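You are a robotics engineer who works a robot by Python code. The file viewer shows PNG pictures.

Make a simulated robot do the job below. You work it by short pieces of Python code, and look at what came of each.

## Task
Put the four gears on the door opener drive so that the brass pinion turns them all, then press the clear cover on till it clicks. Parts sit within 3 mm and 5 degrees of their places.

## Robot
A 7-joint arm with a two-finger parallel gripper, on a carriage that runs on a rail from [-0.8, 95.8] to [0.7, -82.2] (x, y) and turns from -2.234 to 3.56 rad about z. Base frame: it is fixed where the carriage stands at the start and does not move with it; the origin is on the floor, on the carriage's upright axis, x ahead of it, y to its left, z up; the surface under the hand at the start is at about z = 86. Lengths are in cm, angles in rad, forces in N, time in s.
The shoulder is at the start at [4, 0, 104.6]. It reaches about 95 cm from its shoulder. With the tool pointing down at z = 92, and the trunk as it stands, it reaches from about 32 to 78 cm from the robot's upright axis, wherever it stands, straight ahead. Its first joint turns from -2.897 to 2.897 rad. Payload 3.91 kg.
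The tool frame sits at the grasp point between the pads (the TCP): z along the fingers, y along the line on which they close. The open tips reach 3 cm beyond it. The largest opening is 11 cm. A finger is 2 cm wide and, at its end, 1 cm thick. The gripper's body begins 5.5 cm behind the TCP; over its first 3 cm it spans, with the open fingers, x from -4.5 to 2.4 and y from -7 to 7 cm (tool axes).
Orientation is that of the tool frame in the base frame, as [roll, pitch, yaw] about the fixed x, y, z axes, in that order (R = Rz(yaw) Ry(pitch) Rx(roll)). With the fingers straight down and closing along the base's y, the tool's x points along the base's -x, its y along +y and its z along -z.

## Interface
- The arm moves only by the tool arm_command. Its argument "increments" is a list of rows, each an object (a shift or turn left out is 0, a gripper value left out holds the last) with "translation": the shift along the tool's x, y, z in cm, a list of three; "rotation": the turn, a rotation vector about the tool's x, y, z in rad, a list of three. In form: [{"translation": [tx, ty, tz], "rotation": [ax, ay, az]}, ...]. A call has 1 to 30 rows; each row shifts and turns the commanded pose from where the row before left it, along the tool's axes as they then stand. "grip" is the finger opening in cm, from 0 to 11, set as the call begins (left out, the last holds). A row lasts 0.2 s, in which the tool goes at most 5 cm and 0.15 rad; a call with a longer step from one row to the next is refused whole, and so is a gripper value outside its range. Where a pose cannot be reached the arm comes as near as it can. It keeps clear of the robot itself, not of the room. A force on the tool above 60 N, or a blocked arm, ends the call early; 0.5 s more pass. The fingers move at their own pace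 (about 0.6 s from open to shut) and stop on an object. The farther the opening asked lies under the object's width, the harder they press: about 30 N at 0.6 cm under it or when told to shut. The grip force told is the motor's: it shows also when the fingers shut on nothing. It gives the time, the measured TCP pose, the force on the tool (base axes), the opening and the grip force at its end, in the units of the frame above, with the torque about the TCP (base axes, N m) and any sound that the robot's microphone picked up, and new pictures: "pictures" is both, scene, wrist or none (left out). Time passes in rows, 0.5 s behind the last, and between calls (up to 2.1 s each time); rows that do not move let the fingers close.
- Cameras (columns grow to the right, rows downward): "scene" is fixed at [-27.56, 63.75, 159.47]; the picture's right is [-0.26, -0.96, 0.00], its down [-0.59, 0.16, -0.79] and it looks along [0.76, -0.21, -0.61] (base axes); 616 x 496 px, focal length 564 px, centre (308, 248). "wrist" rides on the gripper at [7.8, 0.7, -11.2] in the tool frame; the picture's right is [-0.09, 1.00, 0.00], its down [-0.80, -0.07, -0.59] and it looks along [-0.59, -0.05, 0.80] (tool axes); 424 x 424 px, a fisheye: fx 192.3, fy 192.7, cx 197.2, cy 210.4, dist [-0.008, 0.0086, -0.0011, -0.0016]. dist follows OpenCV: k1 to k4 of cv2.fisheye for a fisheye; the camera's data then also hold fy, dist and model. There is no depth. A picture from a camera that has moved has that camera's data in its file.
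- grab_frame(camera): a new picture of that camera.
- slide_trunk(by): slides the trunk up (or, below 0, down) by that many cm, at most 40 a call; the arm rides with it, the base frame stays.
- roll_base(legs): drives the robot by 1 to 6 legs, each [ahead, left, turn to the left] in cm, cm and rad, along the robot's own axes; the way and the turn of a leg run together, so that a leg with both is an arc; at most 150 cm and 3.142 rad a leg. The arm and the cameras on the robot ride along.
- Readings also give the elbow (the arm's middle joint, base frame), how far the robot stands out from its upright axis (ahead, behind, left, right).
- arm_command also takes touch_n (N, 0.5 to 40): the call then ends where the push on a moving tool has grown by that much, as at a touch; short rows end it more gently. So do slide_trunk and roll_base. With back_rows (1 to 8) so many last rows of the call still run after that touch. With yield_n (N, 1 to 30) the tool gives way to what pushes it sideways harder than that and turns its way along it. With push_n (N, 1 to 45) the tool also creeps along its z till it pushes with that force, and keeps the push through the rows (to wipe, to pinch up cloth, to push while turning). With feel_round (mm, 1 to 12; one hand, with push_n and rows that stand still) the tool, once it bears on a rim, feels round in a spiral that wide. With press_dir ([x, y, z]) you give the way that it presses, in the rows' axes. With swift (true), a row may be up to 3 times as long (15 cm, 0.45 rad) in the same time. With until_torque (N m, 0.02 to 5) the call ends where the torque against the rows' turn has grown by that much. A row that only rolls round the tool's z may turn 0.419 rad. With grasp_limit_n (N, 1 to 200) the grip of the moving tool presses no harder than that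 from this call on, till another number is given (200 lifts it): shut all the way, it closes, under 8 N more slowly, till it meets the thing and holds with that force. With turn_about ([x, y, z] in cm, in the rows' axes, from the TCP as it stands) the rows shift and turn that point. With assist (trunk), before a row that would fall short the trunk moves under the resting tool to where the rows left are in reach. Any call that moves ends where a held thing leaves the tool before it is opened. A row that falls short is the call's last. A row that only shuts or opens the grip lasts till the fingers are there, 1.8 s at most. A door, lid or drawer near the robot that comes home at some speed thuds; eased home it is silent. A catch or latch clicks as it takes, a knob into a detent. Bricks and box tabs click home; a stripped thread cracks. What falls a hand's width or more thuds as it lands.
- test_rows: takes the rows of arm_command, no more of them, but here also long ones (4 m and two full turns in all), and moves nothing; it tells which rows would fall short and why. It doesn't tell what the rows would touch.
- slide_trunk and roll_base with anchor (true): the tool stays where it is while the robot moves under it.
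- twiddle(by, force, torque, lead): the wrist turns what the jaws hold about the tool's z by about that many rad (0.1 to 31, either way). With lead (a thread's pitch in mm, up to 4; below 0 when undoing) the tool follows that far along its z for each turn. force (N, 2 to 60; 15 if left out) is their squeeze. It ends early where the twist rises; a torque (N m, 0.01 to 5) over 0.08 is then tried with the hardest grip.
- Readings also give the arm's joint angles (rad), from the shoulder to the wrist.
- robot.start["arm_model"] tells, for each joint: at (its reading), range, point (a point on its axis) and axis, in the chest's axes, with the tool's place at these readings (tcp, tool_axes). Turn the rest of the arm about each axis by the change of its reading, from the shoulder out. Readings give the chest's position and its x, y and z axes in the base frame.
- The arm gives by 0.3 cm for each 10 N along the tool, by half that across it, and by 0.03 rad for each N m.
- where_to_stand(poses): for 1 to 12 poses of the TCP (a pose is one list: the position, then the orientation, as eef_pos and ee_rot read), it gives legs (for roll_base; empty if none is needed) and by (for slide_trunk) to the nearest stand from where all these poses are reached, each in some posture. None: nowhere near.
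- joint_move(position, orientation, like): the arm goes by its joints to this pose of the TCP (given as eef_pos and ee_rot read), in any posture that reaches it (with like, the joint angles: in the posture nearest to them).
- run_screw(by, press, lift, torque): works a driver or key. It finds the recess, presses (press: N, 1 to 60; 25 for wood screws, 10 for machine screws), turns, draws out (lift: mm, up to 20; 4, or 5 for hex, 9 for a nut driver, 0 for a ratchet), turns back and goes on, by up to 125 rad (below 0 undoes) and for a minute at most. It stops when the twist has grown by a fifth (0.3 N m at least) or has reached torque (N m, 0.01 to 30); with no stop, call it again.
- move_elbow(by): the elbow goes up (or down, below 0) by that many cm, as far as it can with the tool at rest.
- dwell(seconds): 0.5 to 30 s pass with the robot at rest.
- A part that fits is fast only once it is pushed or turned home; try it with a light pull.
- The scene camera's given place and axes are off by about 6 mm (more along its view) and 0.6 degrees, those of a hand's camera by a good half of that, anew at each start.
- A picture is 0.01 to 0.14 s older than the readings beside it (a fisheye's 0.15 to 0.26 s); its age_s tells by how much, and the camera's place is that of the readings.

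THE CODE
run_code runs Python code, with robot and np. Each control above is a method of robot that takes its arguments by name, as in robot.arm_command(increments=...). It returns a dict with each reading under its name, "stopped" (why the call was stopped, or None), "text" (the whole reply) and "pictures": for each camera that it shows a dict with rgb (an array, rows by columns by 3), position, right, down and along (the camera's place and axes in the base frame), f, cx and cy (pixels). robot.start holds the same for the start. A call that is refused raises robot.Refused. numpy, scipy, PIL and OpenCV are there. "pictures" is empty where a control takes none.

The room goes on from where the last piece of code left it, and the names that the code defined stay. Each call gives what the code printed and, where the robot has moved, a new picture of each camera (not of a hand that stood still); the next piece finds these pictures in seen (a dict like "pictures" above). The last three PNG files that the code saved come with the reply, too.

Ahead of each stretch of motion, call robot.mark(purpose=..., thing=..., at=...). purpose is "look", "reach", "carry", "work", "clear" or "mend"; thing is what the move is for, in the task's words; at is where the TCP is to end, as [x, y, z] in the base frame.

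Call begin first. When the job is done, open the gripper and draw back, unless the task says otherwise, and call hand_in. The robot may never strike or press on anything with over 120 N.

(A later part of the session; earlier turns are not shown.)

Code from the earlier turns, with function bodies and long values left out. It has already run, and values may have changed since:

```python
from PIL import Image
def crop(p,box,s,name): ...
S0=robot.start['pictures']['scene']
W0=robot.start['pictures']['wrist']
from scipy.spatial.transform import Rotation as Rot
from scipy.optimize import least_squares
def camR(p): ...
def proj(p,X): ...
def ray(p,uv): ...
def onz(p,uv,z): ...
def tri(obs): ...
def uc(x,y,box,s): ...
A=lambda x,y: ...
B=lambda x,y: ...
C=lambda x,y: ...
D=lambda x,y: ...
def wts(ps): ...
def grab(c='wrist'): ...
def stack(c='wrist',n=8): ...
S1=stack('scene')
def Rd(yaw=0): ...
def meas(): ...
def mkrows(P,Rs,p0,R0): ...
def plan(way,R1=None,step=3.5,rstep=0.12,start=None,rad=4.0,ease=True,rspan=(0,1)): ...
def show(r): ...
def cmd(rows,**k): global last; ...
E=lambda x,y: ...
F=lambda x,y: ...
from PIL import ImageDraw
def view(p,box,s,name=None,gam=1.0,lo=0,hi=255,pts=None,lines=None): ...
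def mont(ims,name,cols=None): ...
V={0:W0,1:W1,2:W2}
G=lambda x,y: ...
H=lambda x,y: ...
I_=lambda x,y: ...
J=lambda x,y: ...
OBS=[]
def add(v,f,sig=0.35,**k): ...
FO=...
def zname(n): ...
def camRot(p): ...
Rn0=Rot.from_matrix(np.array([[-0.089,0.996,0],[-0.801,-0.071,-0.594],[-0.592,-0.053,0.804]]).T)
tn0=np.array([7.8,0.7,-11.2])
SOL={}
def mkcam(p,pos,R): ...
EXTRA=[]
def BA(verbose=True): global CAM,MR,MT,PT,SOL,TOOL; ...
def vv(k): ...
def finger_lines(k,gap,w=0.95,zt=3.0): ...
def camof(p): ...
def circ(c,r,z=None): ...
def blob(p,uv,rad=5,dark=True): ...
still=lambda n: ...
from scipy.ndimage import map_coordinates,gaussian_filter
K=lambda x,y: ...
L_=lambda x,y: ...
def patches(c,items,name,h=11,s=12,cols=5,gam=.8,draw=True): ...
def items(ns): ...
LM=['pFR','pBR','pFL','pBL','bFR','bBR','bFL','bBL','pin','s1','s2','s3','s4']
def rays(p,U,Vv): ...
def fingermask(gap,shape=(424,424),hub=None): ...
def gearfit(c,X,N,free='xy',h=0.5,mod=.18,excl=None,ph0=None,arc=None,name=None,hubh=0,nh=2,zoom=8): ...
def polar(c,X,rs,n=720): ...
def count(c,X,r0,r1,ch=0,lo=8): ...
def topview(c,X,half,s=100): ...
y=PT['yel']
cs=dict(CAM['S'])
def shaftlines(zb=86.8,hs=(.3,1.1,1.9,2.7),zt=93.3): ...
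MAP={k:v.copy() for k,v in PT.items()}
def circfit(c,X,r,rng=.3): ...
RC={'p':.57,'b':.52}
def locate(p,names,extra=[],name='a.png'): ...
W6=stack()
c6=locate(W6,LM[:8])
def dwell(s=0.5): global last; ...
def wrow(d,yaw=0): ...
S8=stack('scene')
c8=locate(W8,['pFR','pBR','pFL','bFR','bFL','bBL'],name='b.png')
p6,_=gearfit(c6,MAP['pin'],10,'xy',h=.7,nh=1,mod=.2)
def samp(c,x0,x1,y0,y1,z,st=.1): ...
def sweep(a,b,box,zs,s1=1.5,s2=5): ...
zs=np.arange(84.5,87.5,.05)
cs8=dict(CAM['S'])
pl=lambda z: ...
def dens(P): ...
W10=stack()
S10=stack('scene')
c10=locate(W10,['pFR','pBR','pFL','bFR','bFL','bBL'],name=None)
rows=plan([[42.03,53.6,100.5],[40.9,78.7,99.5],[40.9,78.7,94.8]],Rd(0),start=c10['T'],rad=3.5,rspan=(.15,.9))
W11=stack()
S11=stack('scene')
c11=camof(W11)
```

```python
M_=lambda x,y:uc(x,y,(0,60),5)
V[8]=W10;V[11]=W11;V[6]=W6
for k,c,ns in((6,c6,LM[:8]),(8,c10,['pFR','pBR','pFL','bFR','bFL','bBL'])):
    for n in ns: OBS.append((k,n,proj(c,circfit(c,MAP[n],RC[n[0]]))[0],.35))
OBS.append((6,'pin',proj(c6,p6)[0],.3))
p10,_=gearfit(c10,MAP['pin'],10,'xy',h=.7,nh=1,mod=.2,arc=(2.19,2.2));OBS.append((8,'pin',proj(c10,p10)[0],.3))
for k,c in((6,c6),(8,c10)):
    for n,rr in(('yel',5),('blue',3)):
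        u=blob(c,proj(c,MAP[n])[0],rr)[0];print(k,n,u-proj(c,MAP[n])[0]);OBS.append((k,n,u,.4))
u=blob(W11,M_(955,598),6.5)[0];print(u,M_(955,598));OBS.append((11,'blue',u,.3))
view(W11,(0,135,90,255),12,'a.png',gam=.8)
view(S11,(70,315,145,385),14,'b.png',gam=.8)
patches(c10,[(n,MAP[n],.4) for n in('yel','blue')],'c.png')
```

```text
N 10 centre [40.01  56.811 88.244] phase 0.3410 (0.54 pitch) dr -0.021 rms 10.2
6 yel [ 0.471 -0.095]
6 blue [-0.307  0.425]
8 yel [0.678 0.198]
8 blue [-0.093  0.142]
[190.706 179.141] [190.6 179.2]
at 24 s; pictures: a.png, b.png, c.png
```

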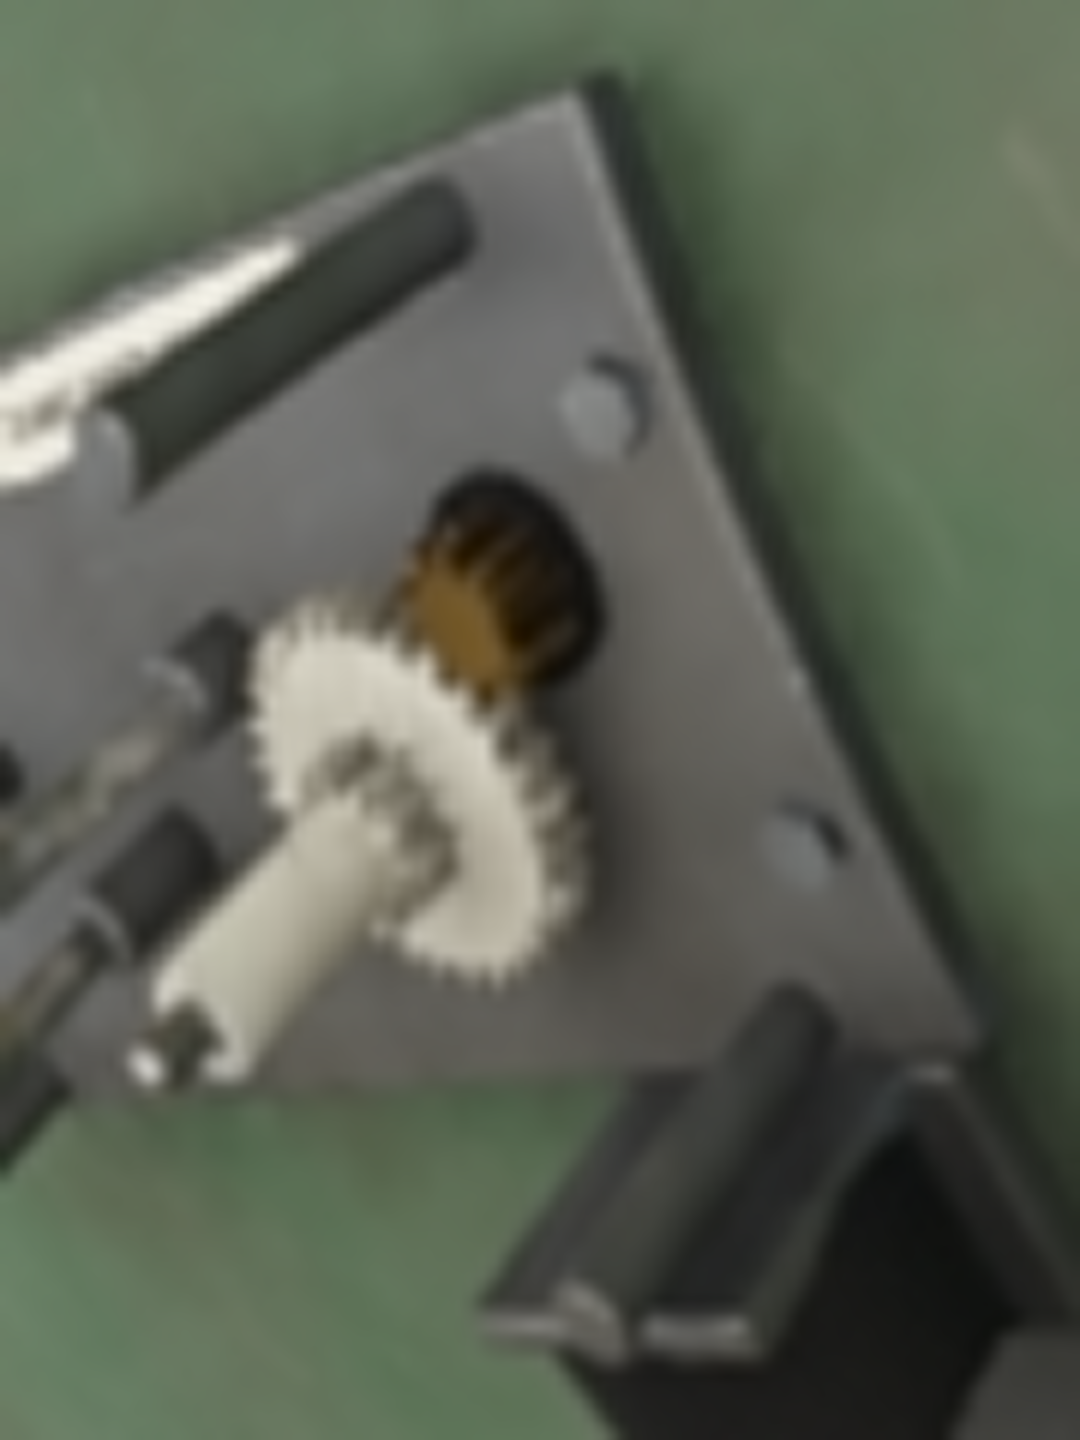

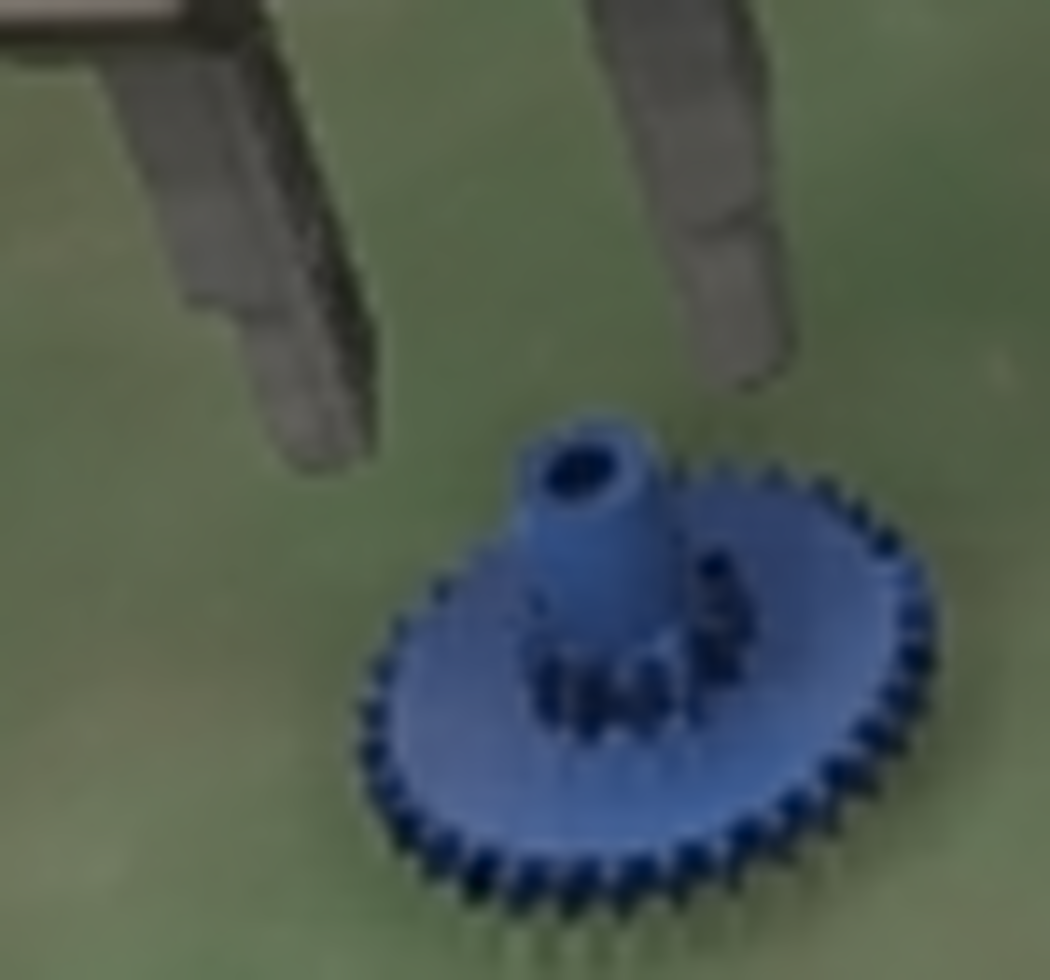

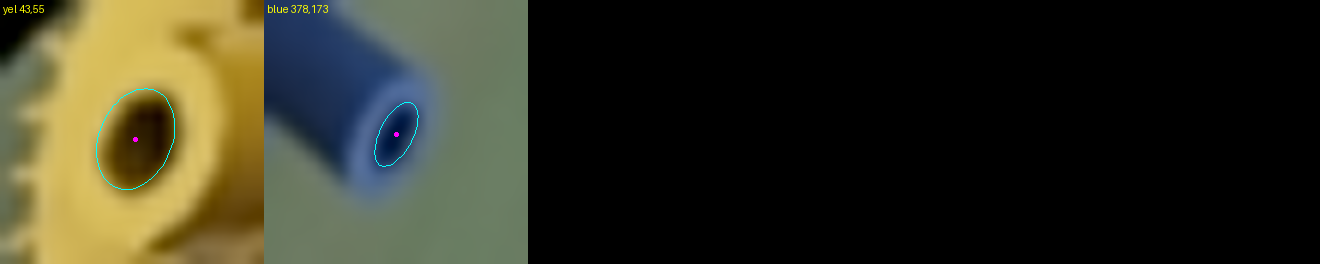

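```python
N_=lambda x,y:uc(x,y,(0,135),12);O_=lambda x,y:uc(x,y,(70,315),14)
add(11,N_,0.4,bFL=(598,413),bBL=(795,852),pFL=(103,458),pin=(460,630));add(11,N_,0.7,pBL=(590,1325),cFL=(574,92))
FO+=[('S',11,1,1.78,O_(372,462),.6),('S',11,-1,1.78,O_(380,335),.8),('S',11,1,-1.78,O_(708,398),.7)]
OBS[:]=[(v,n,u,max(s,.8) if n[0]=='c' else s) for v,n,u,s in OBS]
def BA(verbose=True,tail=8):
    global SOL,CAM,PT,TOOL,MT,MR
    P={'nt':np.zeros(3),'nr':np.zeros(3),'mt':np.zeros(3),'mr':np.zeros(3),'St':np.zeros(3),'Sr':np.zeros(3),'fw':np.array([.9,3.0]),'pp':np.zeros(2)}
    for k in V:P['T%s'%k]=np.zeros(6)
    names=sorted({o[1] for o in OBS})
    for n in names:
        ob=[(CAM.get(o[0]) or camof(V[o[0]]),o[2]) for o in OBS if o[1]==n]
        X=tri(ob)[0] if len(ob)>1 else onz(*ob[0],89.8)
        P[n]=X[:2];P[zname(n)]=X[2:]
    for k in P:
        if k in SOL:P[k]=SOL[k]
    keys=list(P);ix=np.cumsum([0]+[len(P[k]) for k in keys]);x0=np.concatenate([P[k] for k in keys])
    byv={}
    for o in OBS: byv.setdefault(o[0],[]).append(o)
    pre={k:(Rot.from_euler('xyz',p['rot']),camRot(p)) for k,p in V.items()}
    def f(x,out=False):
        Q={k:x[ix[i]:ix[i+1]] for i,k in enumerate(keys)}
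        res=[Q['nt']/.03,Q['nr']/.005,Q['mt']/.35,Q['mr']/.006,Q['St']/1.,Q['Sr']/.01,(Q['fw']-[.95,3])/[.1,.06],(x-x0)*1e-2,Q['pp']/.4]
        tn=tn0+Q['nt'];Rn=Rot.from_rotvec(Q['nr'])*Rn0;mt=tn+Q['mt'];mr=Rot.from_rotvec(Q['mr'])*Rn
        cams={'S':mkcam(S0,S0['position']+Q['St'],Rot.from_rotvec(Q['Sr'])*camRot(S0))};tool={}
        for k,p in V.items():
            T=Q['T%s'%k];t=p['tcp']+T[:3];R=Rot.from_rotvec(T[3:])*pre[k][0];tool[k]=(t,R)
            res+=[T[:3]/.16,T[3:]/.004,(t+R.apply(tn)-p['position'])/.18,(R*Rn*pre[k][1].inv()).as_rotvec()/.0045]
            cams[k]=mkcam(p,t+R.apply(mt),R*mr)
        cams['W']=mkcam(W0,mt,mr)
        for k in cams:
            if k!='S': cams[k]['cx']=197.2+Q['pp'][0];cams[k]['cy']=210.4+Q['pp'][1]
        pt={n:np.r_[Q[n],Q[zname(n)]] for n in names};rep=[]
        for v,os in byv.items():
            e=proj(cams[v],[pt[o[1]] for o in os])-np.array([o[2] for o in os]);res.append((e/np.array([o[3] for o in os])[:,None]).ravel())
            if out: rep+=[(v,o[1],ee) for o,ee in zip(os,e)]
        for c,v,sx,y,uv,s in FO:
            X=np.array([sx*Q['fw'][0],y,Q['fw'][1]])
            if c=='S':X=tool[v][0]+tool[v][1].apply(X)
            e=proj(cams[c],X)[0]-uv;res.append(e/s)
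            if out: rep.append((c,'fing%s %s %s'%(v,sx,y),e))
        for g in EXTRA: res.append(np.atleast_1d(g(Q,pt,cams,tool)))
        return (Q,cams,pt,tool,mt,mr,rep) if out else np.concatenate(res)
    s=least_squares(f,x0,loss='soft_l1',f_scale=2,x_scale='jac',max_nfev=15)
    SOL,CAM,PT,TOOL,MT,MR,rep=f(s.x,True)
    sd=np.sqrt(np.diag(np.linalg.pinv(s.jac.T@s.jac)));SD={k:sd[ix[i]:ix[i+1]] for i,k in enumerate(keys)}
    if verbose:
        print('cost',s.cost)
        for k in ['mt','mr','St','Sr','fw','pp']+['T%s'%k for k in list(V)[-tail:]]:print(k,np.round(SOL[k],4),np.round(SD[k],3))
        for n in names:print(n,PT[n])
        for v,n,e in rep:
            if np.abs(e).max()>0.8:print('  res',v,n,e)
BA()
def sc(S): q=dict(CAM['S']);q['avg']=S['avg'];return q
s1=PT['s1']+[.06,-.04,0]
for c,e in((CAM[8],fingermask(3.5)),(CAM[11],None),(sc(S11),None)):
    gearfit(c,[s1[0],s1[1],88.3],28,'z',mod=.195,h=.7,hubh=4.4,excl=e)
b_=PT['blue'];gearfit(CAM[11],[b_[0],b_[1],86.8],32,'yz',mod=.195,h=.7,hubh=3.4,excl=fingermask(3.5))
print(TOOL[11][0])
```

```text
cost 51.98399842314623
mt [ 0.735  0.435 -0.323] [0.072 0.056 0.099]
mr [-0.002 -0.003 -0.005] [0.003 0.003 0.003]
St [-0.814  0.355  1.702] [0.263 0.3   0.291]
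Sr [ 0.004  0.011 -0.005] [0.002 0.003 0.003]
fw [0.915 3.013] [0.027 0.06 ]
pp [-0.107  0.004] [0.379 0.343]
T0 [ 0.036  0.042 -0.099  0.    -0.    -0.003] [0.095 0.086 0.088 0.002 0.002 0.002]
T1 [-0.033  0.057 -0.025  0.001 -0.001 -0.002] [0.08  0.074 0.072 0.002 0.002 0.002]
T2 [-0.087  0.088  0.152  0.001 -0.001  0.001] [0.069 0.067 0.077 0.003 0.003 0.002]
T3 [-0.021 -0.025  0.022 -0.001 -0.     0.001] [0.071 0.067 0.071 0.003 0.003 0.002]
T5 [-0.044  0.07  -0.094  0.001 -0.002  0.001] [0.057 0.059 0.059 0.002 0.003 0.002]
T6 [-0.029 -0.105 -0.088  0.     0.001  0.002] [0.059 0.061 0.062 0.002 0.003 0.002]
T8 [-0.064 -0.284 -0.01  -0.001  0.002  0.001] [0.058 0.059 0.061 0.002 0.003 0.002]
T11 [ 0.002 -0.106  0.139 -0.002 -0.001 -0.001] [0.09  0.096 0.082 0.003 0.003 0.002]
bBL [44.135 59.912 87.19 ]
bBR [44.306 34.307 87.19 ]
bFL [38.123 59.866 87.19 ]
bFR [38.378 34.263 87.19 ]
blue [40.707 78.751 90.21 ]
cBR [47.772 33.484 86.661]
cFL [34.627 60.752 86.661]
cFR [34.904 33.379 86.661]
knob [70.417 31.089 87.923]
pBL [46.775 58.103 92.495]
pBR [46.918 36.126 92.495]
pFL [35.405 58.044 92.495]
pFR [35.636 36.004 92.495]
pin [39.971 56.863 88.047]
red [67.755 53.67  88.077]
s1 [42.077 53.795 93.426]
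s2 [40.027 50.003 93.426]
s3 [42.802 46.049 93.426]
s4 [40.602 41.193 93.426]
white [50.54  26.05  91.201]
yel [28.881 42.    89.066]
  res S pFL [0.099 0.932]
  res W fingNone 1 -1.99 [ 0.959 -0.431]
  res S fing1 1 5.495 [ 0.813 -0.567]
  res S fing2 1 1.99 [ 0.582 -0.812]
  res S fing2 -1 -1.99 [-0.292 -1.121]
N 28 centre [42.137 53.755 88.171] phase 0.0642 (0.29 pitch) dr 0.034 rms 13.2
N 28 centre [42.137 53.755 88.014] phase 0.0535 (0.24 pitch) dr 0.181 rms 11.9
N 28 centre [42.137 53.755 88.299] phase 0.0323 (0.14 pitch) dr 0.000 rms 21.3
N 32 centre [40.707 78.745 86.796] phase 0.0815 (0.42 pitch) dr 0.051 rms 6.3
[40.932 78.884 94.849]
at 24 s; pictures: none, as the robot has not moved
```

```python
s1=np.array([42.12,53.76,0]);s2=np.array([40.05,49.93,0]);s3=np.array([42.84,45.99,0])
Ls=[circ(s1,.8,92.5),circ(s1,2.95,88.15),circ(s2,.7,88.15),circ(s2,.7,86.85),circ(s3,.7,89.15),circ(PT['pin'],1.15,88.05),circ(PT['pin'],1.5,86.9),circ(PT['pFL'],.57),circ(PT['pFL'],.57,86.85),circ(PT['pBL'],.57)]
mont([view(CAM[11],(0,145,60,250),12,gam=.8,lines=Ls),view(CAM[11],(0,145,60,250),12,gam=.8)],'a.png')
view(sc(S11),(225,285,295,355),16,'b.png',gam=.9,lines=Ls)
view(CAM[8],(115,130,255,230),10,'c.png',gam=.9,lines=Ls)
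```

```text
at 24 s; pictures: a.png, b.png, c.png
```

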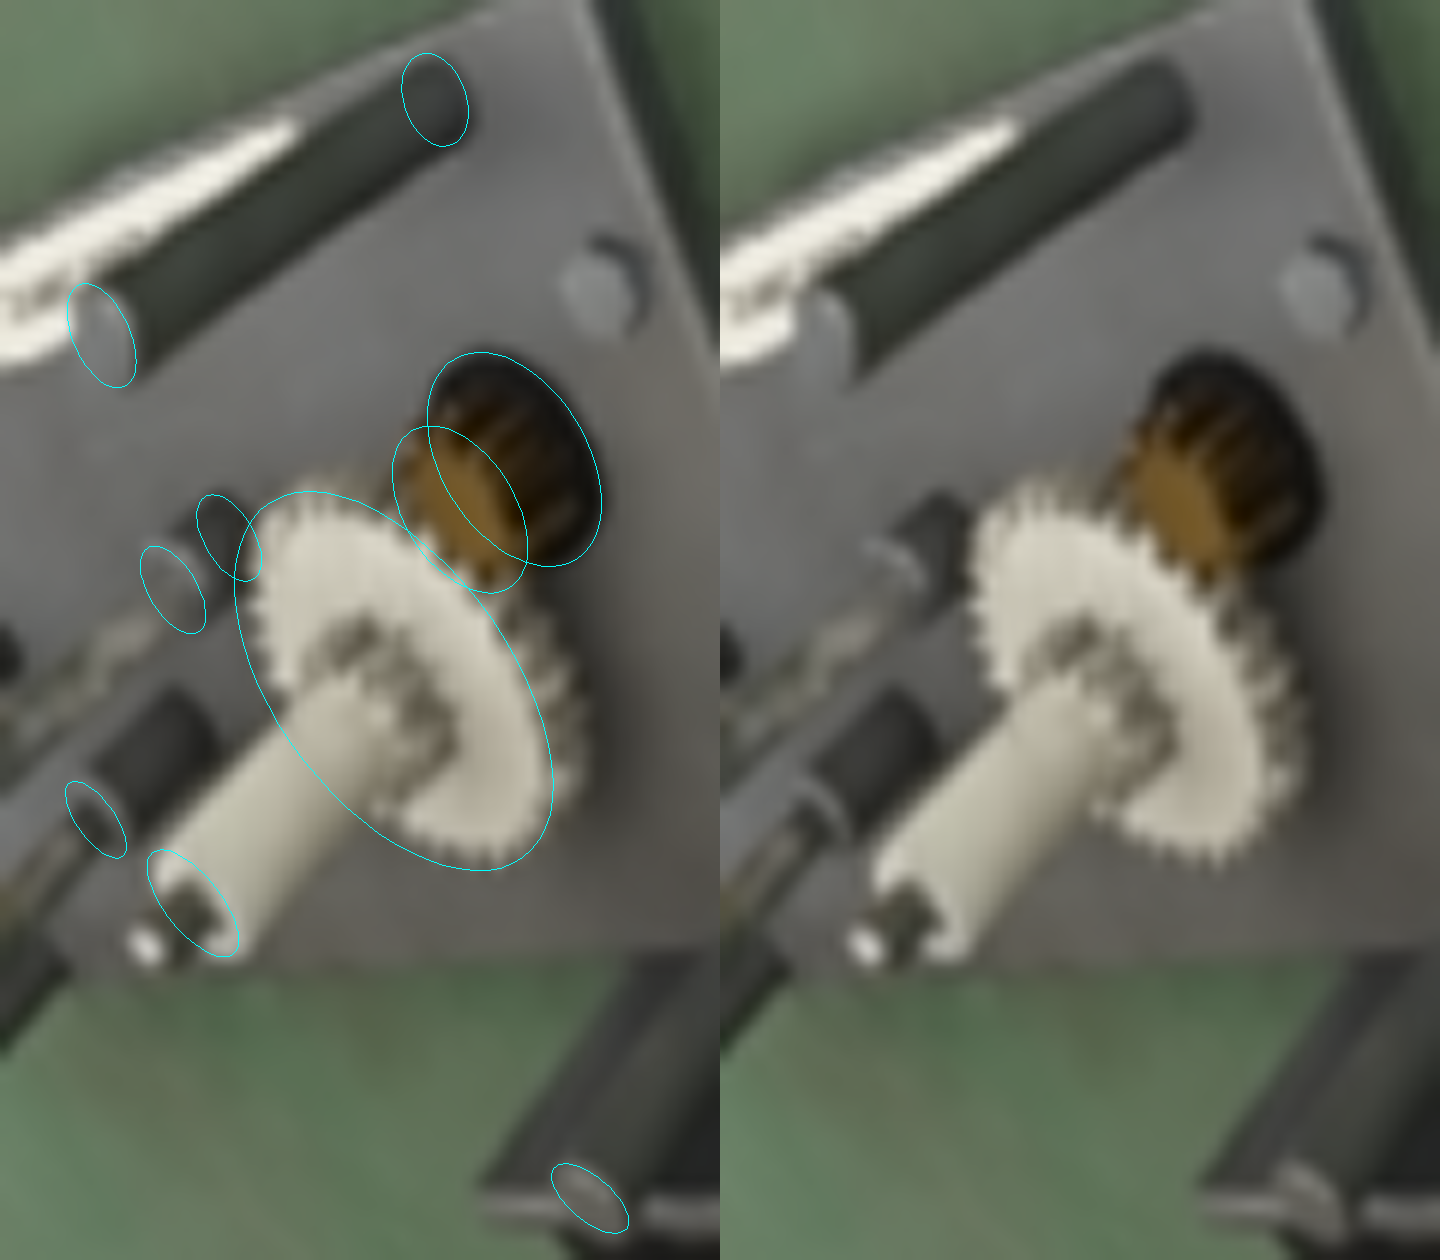

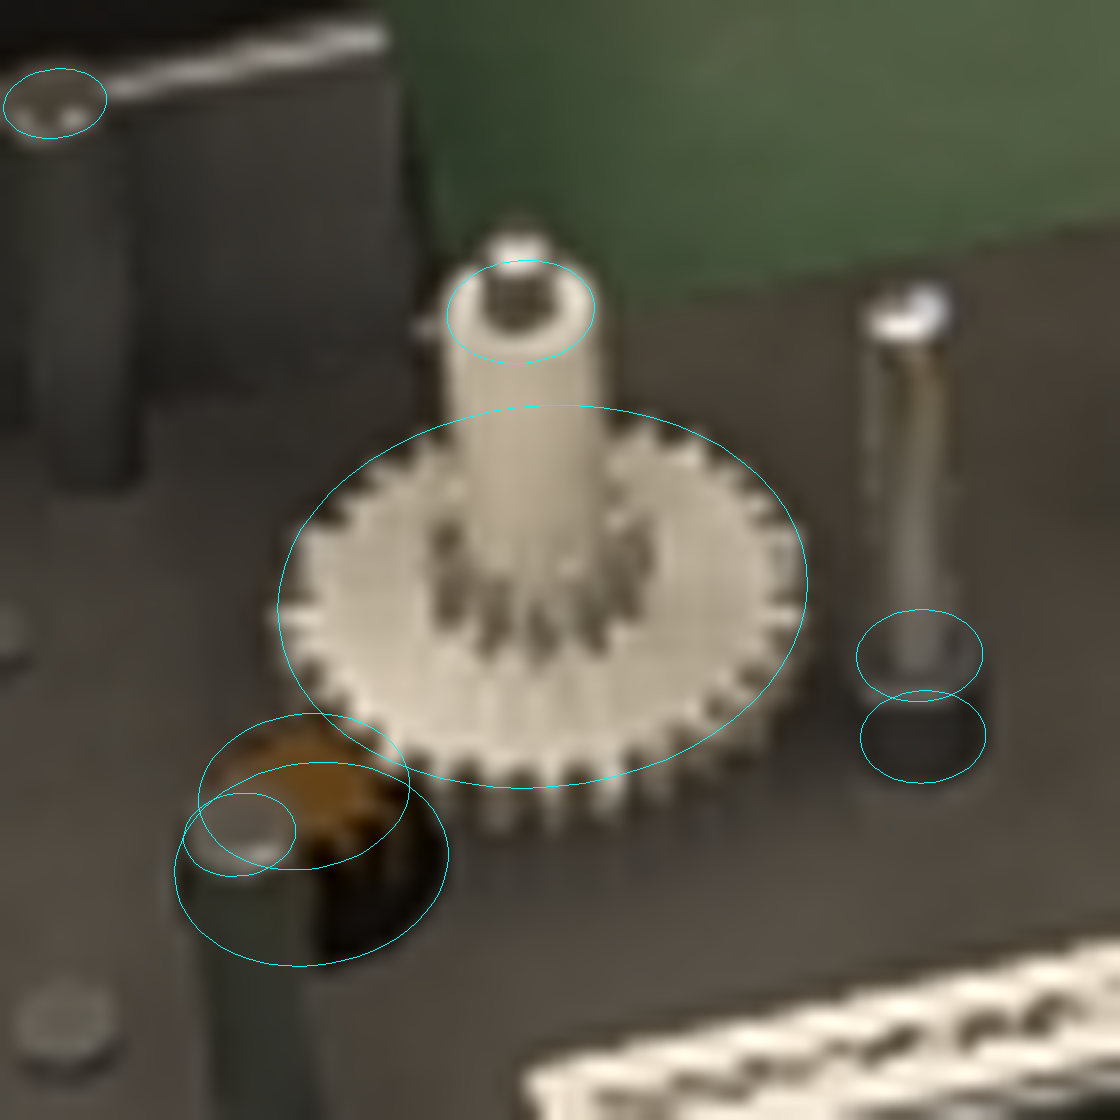

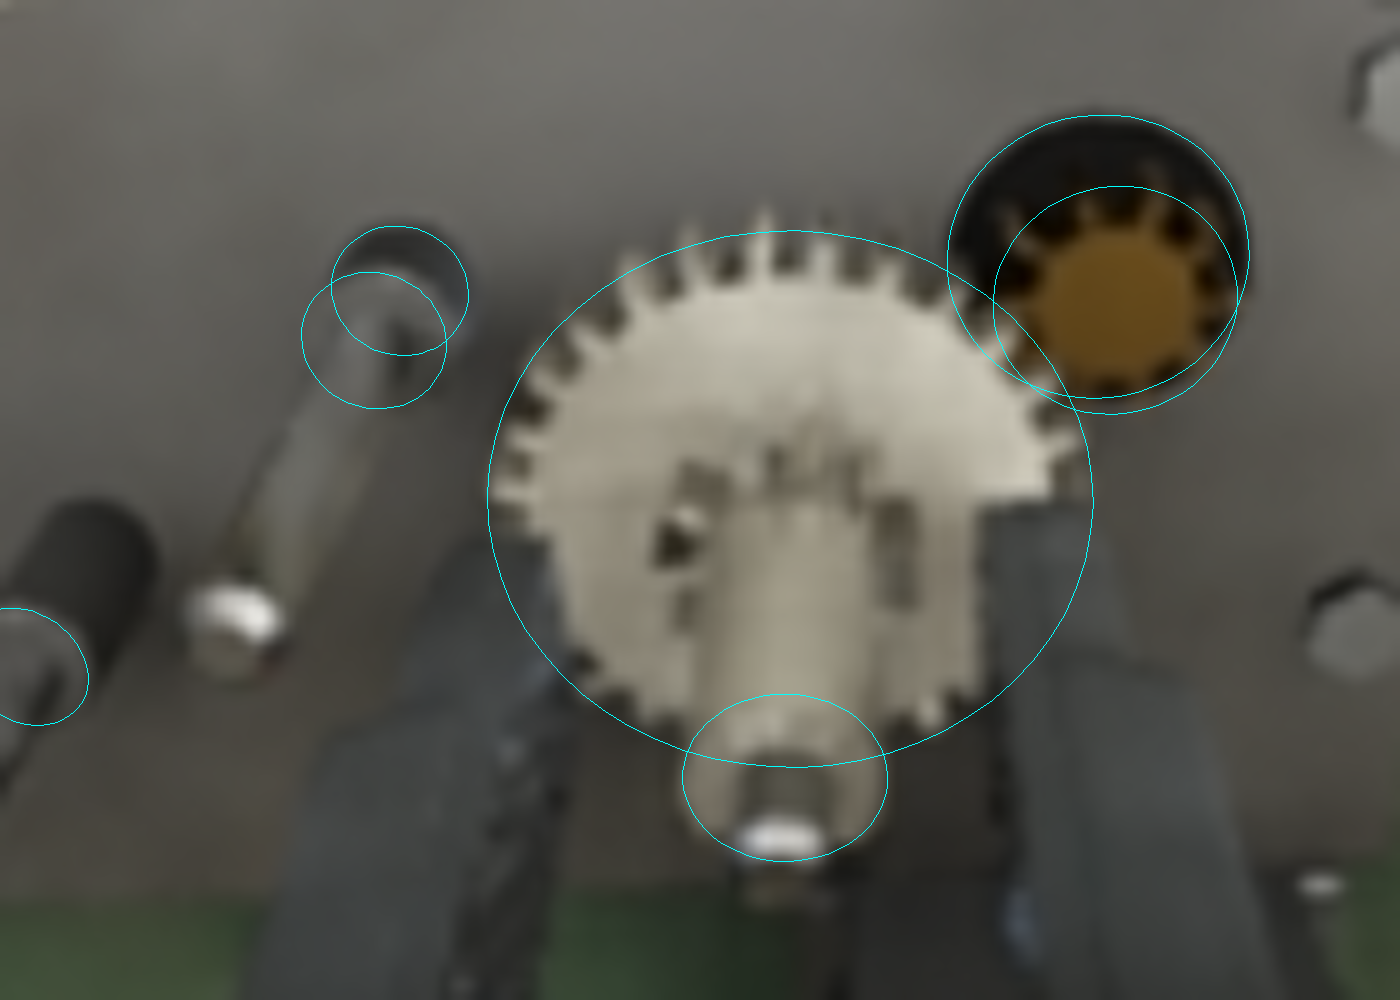

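```python
robot.mark(purpose="reach",thing="blue gear",at=[40.72,78.75,91.3])
cmd(plan([[40.72,78.75,93.2],[40.72,78.75,91.35]],Rd(0),step=1.5,start=TOOL[11],rad=1.5))
W12=stack();c12=camof(W12);u0=proj(c12,PT['blue'])[0];u,rr=blob(W12,u0,8);print(u0,u,rr)
print('hub in tool',c12['T'][1].inv().apply(onz(c12,u,90.2)-c12['T'][0]))
if np.linalg.norm(u-u0)<6:
    cmd(still(3),grip=0)
    W13=stack();print(blob(W13,u,8))
    mont([view(W12,(150,125,240,225),8,gam=.8),view(W13,(150,125,240,225),8,gam=.8)],'a.png')
def tv(c,X,half=1.9,s=110,ph=None,N=12,r=1.3):
    im=topview(c,X,half,s);a=np.array(im).astype(float);lo,hi=np.percentile(a.max(2),[1,99.5]);im=Image.fromarray(np.clip((a-lo*.7)/(hi-lo*.7)*255,0,255).astype(np.uint8));d=ImageDraw.Draw(im)
    if ph is not None:
        for k in range(N):
            t=ph+k*2*np.pi/N;x=(half+r*np.sin(t))*s;y=(half+r*np.cos(t))*s;d.ellipse([x-3,y-3,x+3,y+3],fill=(255,0,255))
    return im
w=PT['white'];y=PT['yel']
mont([tv(sc(S11),[42.12,53.76,89.1],ph=0),tv(CAM[8],[42.12,53.76,89.1],ph=0),tv(CAM[3],[w[0],w[1],87.75],ph=-.05),tv(CAM[2],[w[0],w[1],87.75],ph=-.05),tv(CAM[11],[b_[0],b_[1],87.75],ph=0),tv(CAM[5],[y[0],y[1],87.75],ph=.073)],'b.png',3)
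```

```text
t 24.9 pos [40.78, 78.9, 91.06] rot [-3.141, 0.002, -3.138] F [-0.1, -0.3, -0.5] T [0.0, 0.03, -0.01] gap 3.56 0.1 stopped None
    joint angles: [-0.81, 0.775, 0.175, 1.417, -0.152, 0.963, 1.012]
    joints allow a turn about the tool's z of: [2.618, -4.538]
[189.878 203.555] [191.312 202.284] 4.678885612260487
hub in tool [0.172 0.013 0.869]
t 25.9 pos [40.79, 78.9, 91.06] rot [-3.141, 0.002, -3.138] F [-0.2, -0.2, 0.5] T [0.05, 0.01, 0.0] gap 1.45 30.0 stopped None
    mean force: [-0.16, 0.01, 0.06]
    joint angles: [-0.81, 0.775, 0.175, 1.417, -0.152, 0.963, 1.012]
    joints allow a turn about the tool's z of: [2.618, -4.538]
(array([190.581, 203.85 ]), np.float64(4.611148122497762))
at 26 s; pictures: scene, wrist, a.png, b.png
```

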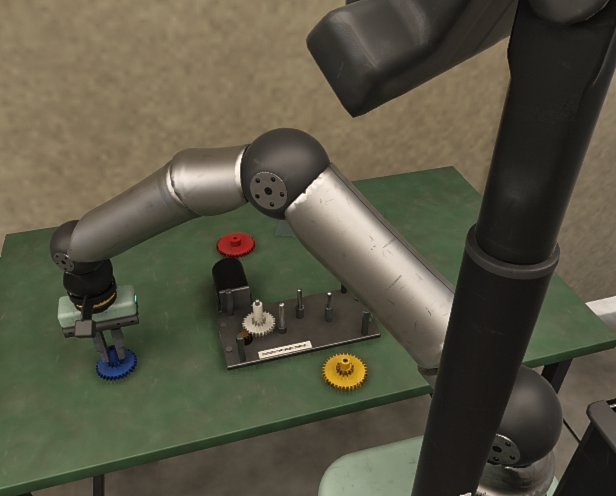

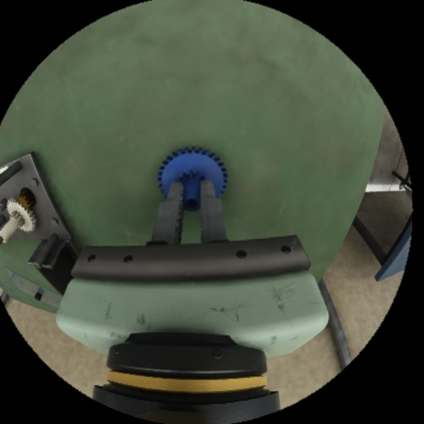

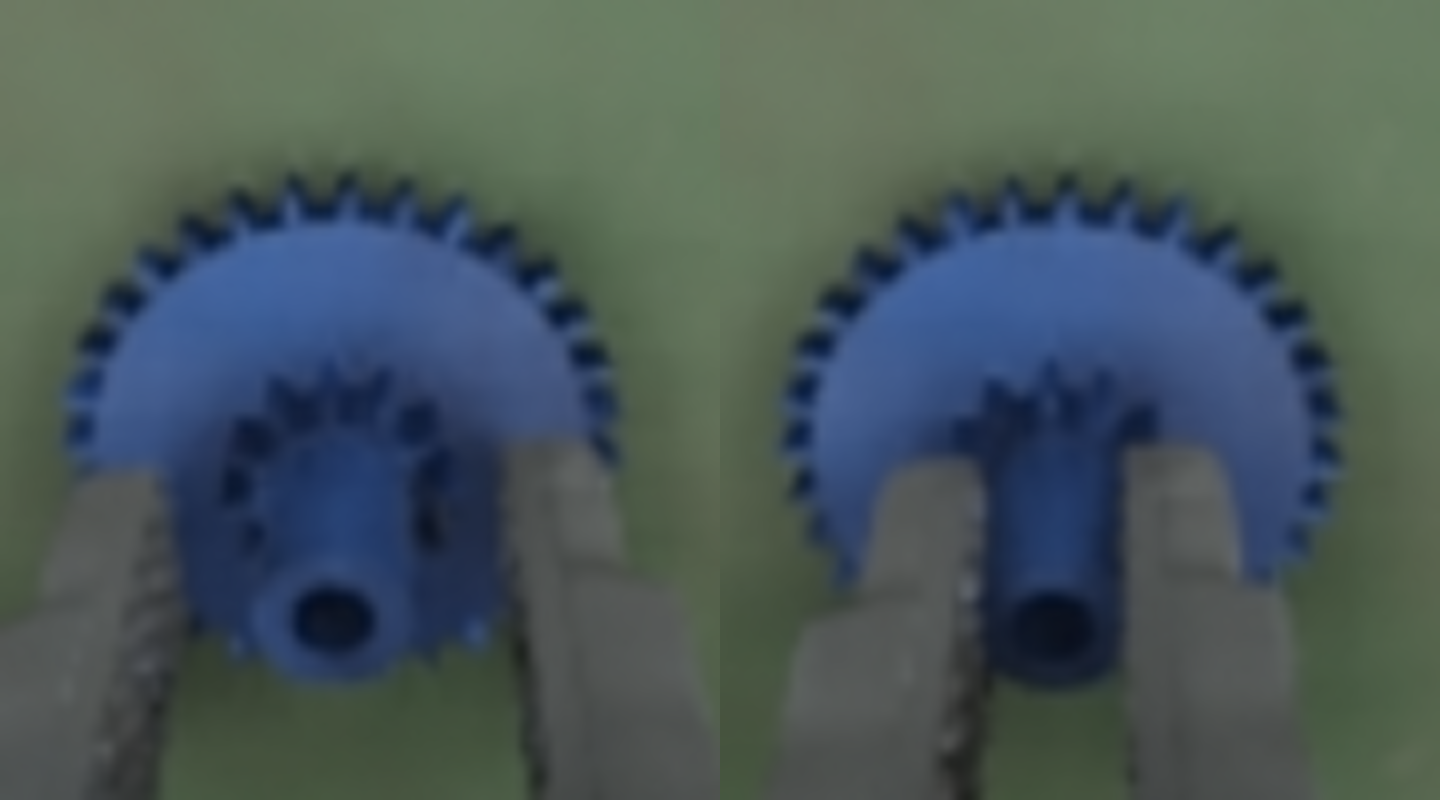

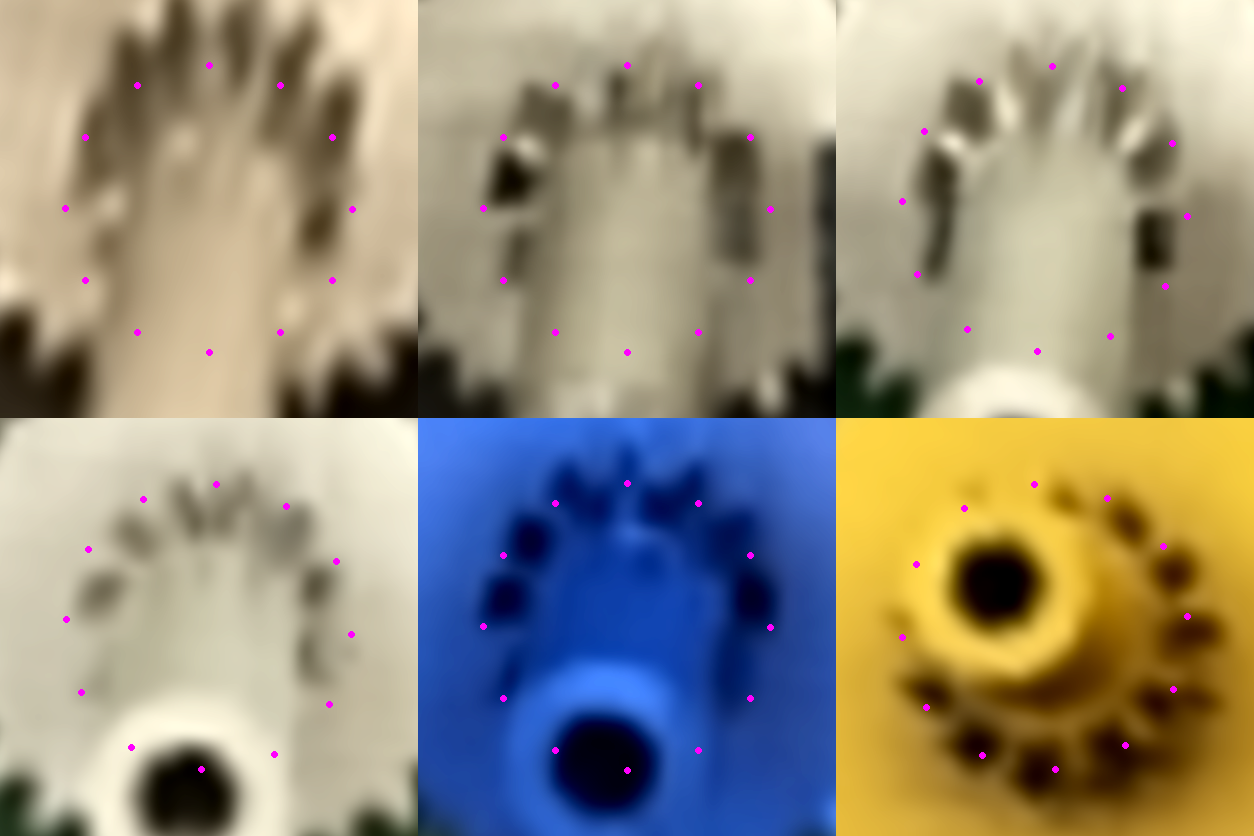

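```python
MAP={k:v.copy() for k,v in PT.items()}
for n,q in dict(s1=(42.12,53.76),s2=(40.05,49.93),s3=(42.84,45.99),s4=(40.64,41.18)).items(): MAP[n][:2]=q
c12=locate(W12,['bFL','bBL'],extra=[(MAP['blue'],u,.3)],name='a.png');t12,R12=c12['T']
print('hub',R12.inv().apply(MAP['blue']-t12))
c13=dict(c12);c13['avg']=W13['avg']
for z in(86.6,86.8):
    Y,ph=gearfit(c13,[b_[0],b_[1],z],32,'xy',mod=.2,h=.7,excl=fingermask(1.46));print(R12.inv().apply(Y-t12))
for c in(CAM[5],CAM[6],CAM[8],sc(S1)): gearfit(c,[b_[0],b_[1],86.7],32,'xz' if c.get('model') else 'yz',mod=.2,h=.7,hubh=3.5)
for c,X in((sc(S11),[42.12,53.76,89.0]),(CAM[8],[42.12,53.76,89.0]),(CAM[3],[w[0],w[1],87.6]),(CAM[2],[w[0],w[1],87.6])):
    gearfit(c,X,11,'z',mod=.2,h=.9,nh=0,arc=(np.pi,1.7))
for c in(CAM[11],c12,sc(S1)): gearfit(c,[b_[0],b_[1],87.6],12,'z',mod=.2,h=.9,nh=0,arc=(np.pi,1.7))
```

```text
tool [40.799 78.756 91.184] tilt [-0.002 -0.001  0.004] corr [ 0.025 -0.106  0.115] res [-0.265  0.105 -0.191  0.139 -0.098  0.113]
hub [ 0.094 -0.003  0.974]
N 32 centre [40.861 78.725 86.6  ] phase 0.0825 (0.42 pitch) dr 0.023 rms 5.8
[-0.055 -0.024  4.584]
N 32 centre [40.756 78.74  86.8  ] phase 0.0826 (0.42 pitch) dr -0.017 rms 6.1
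[ 0.05  -0.009  4.384]
N 32 centre [40.755 78.751 86.755] phase 0.0748 (0.38 pitch) dr 0.020 rms 4.4
N 32 centre [40.783 78.751 86.687] phase 0.0752 (0.38 pitch) dr 0.037 rms 4.8
N 32 centre [40.741 78.751 86.698] phase 0.0746 (0.38 pitch) dr 0.011 rms 5.8
N 32 centre [40.707 78.757 86.728] phase 0.0765 (0.39 pitch) dr 0.044 rms 7.7
N 11 centre [42.12  53.76  88.942] phase 0.4203 (0.74 pitch) dr -0.000 rms 17.1
N 11 centre [42.12  53.76  89.271] phase 0.2560 (0.45 pitch) dr -0.379 rms 15.7
N 11 centre [50.54  26.05  87.876] phase 0.0386 (0.07 pitch) dr -0.058 rms 17.1
N 11 centre [50.54  26.05  87.917] phase 0.0209 (0.04 pitch) dr -0.049 rms 8.8
N 12 centre [40.707 78.751 87.873] phase 0.0051 (0.01 pitch) dr 0.000 rms 7.1
N 12 centre [40.707 78.751 87.801] phase 0.0075 (0.01 pitch) dr -0.131 rms 7.6
N 12 centre [40.707 78.751 87.753] phase 0.0063 (0.01 pitch) dr 0.183 rms 8.7
at 26 s; pictures: a.png
```

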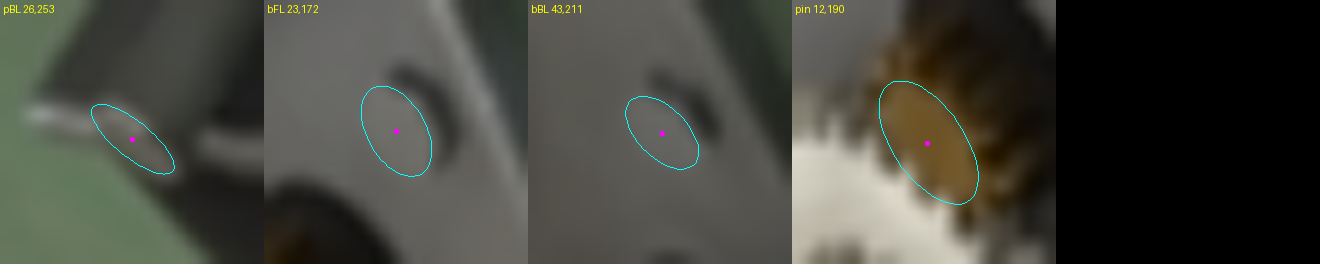

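```python
robot.mark(purpose="carry",thing="blue gear",at=[40.05,49.93,93.45])
cmd(plan([[40.8,78.76,101.5],[40.05,49.93,102],[40.05,49.93,99.8]],Rd(-0.038),start=c12['T'],rad=8))
W14=stack();c14=locate(W14,['pFR','pBR','pFL','pBL','bFR','bBR','bFL','bBL']);t,R=c14['T']
Y,ph=gearfit(c14,t+R.apply([0,-.015,4.48]),32,'xy',mod=.2,h=.7,excl=fingermask(1.46))
```

```text
t 29.4 pos [39.9, 49.98, 99.85] rot [-3.138, -0.002, 3.104] F [0.6, 0.4, 0.9] T [-0.02, 0.02, 0.0] gap 1.45 30.7 stopped None
    joint angles: [-0.403, 0.206, 0.103, 2.08, -0.03, 0.86, 0.557]
    joints allow a turn about the tool's z of: [2.618, -4.538]
tool [39.83  49.964 99.812] tilt [-0.004  0.004 -0.04 ] corr [-0.052 -0.022 -0.037] res [-0.09   0.344 -0.326 -0.481  0.148  0.601 -0.097 -0.331  0.087  0.137 -0.078 -0.404  0.015 -0.226 -0.003 -0.356]
N 32 centre [39.805 49.911 95.332] phase 0.0364 (0.19 pitch) dr -0.001 rms 15.2
at 29 s; pictures: scene, wrist, a.png
```

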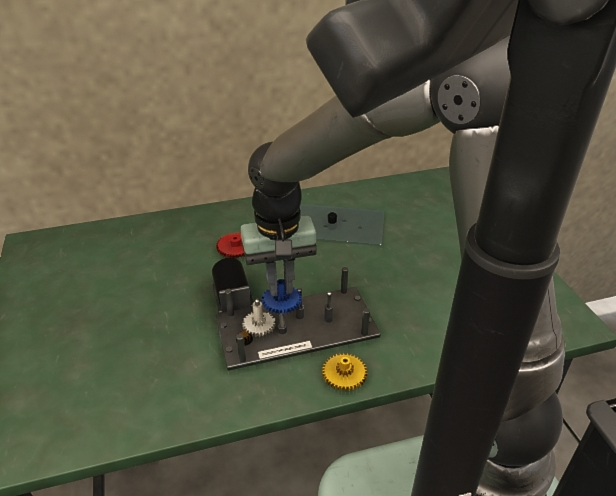

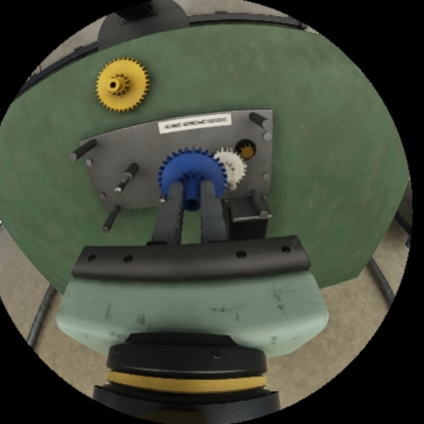

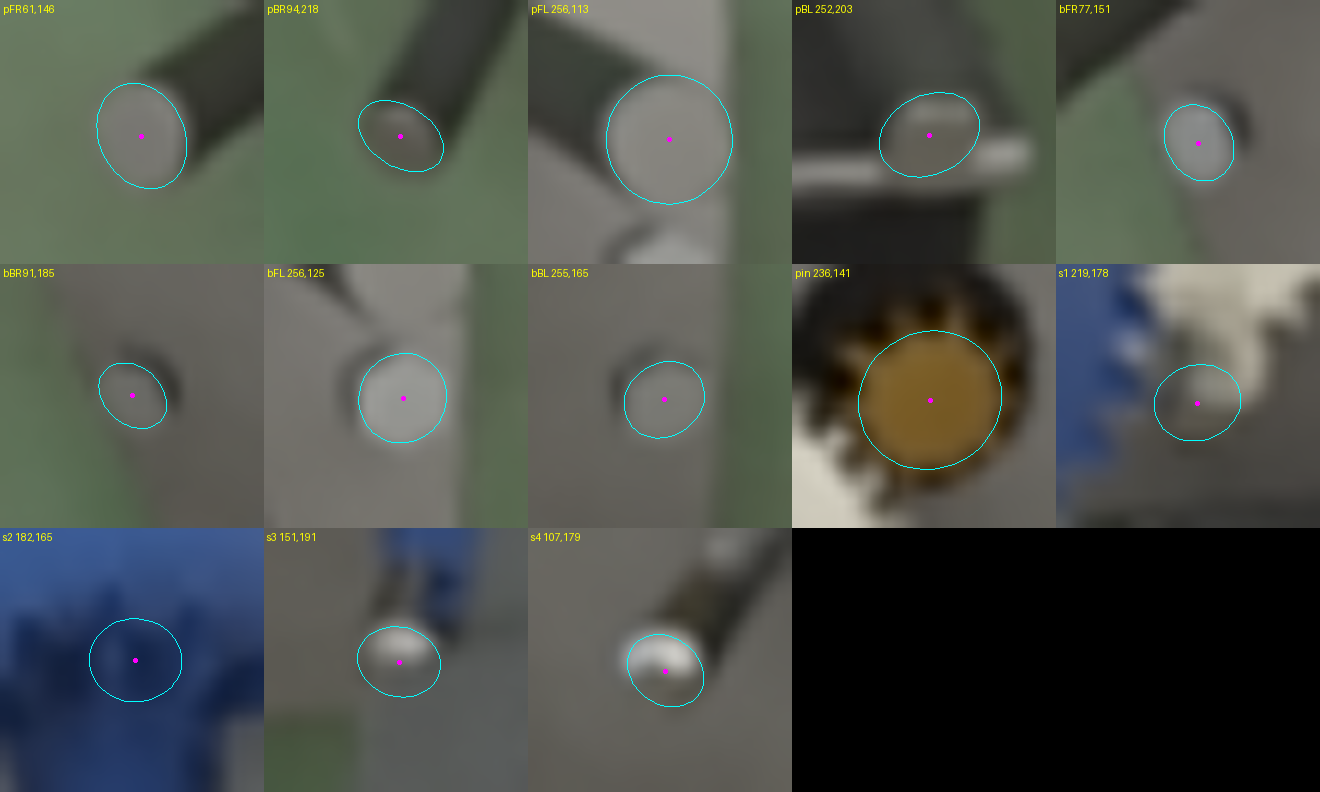

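```python
rows=plan([[40.0,49.95,99.55]],Rd(-0.036),step=.5,start=c14['T'],ease=False)+[{'translation':[0,0,.3]}]*3+[{'translation':[0,0,.48]}]*13
cmd(rows,touch_n=10)
W15=stack();S15=stack('scene')
mont([view(W15,(130,120,260,240),6,gam=.8),view(S15,(225,270,325,370),7,gam=.8)],'b.png')
c15=locate(W15,['pFR','pFL','bFR','bBR','bFL','bBL']);t,R=c15['T']
Y,ph=gearfit(c15,t+R.apply([0,-.015,4.48]),32,'xy',mod=.2,h=.7,excl=fingermask(1.46))
```

```text
t 33.3 pos [40.08, 49.92, 93.46] rot [3.136, -0.002, 3.101] F [-0.4, -0.7, 0.3] T [-0.02, 0.02, -0.01] gap 1.45 29.7 stopped stopped in row 17: the force on the tool changed by as much as was asked; the commanded pose now lies on the row's line, as far along as the tool got
    joint angles: [-0.405, 0.319, 0.098, 2.138, -0.04, 0.686, 0.564]
    joints allow a turn about the tool's z of: [3.491, -4.538]
    stopped in row 17: the force on the tool changed by as much as was asked; the commanded pose now lies on the row's line, as far along as the tool got
tool [40.086 49.959 93.517] tilt [ 0.005  0.002 -0.039] corr [0.011 0.039 0.012] res [-0.029  0.291 -0.012 -0.204  0.22   0.342 -0.024 -0.133  0.15   0.095  0.137 -0.238]
N 32 centre [40.084 49.962 89.037] phase 0.0396 (0.20 pitch) dr 0.008 rms 10.8
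at 33 s; pictures: scene, wrist, b.png, a.png
```

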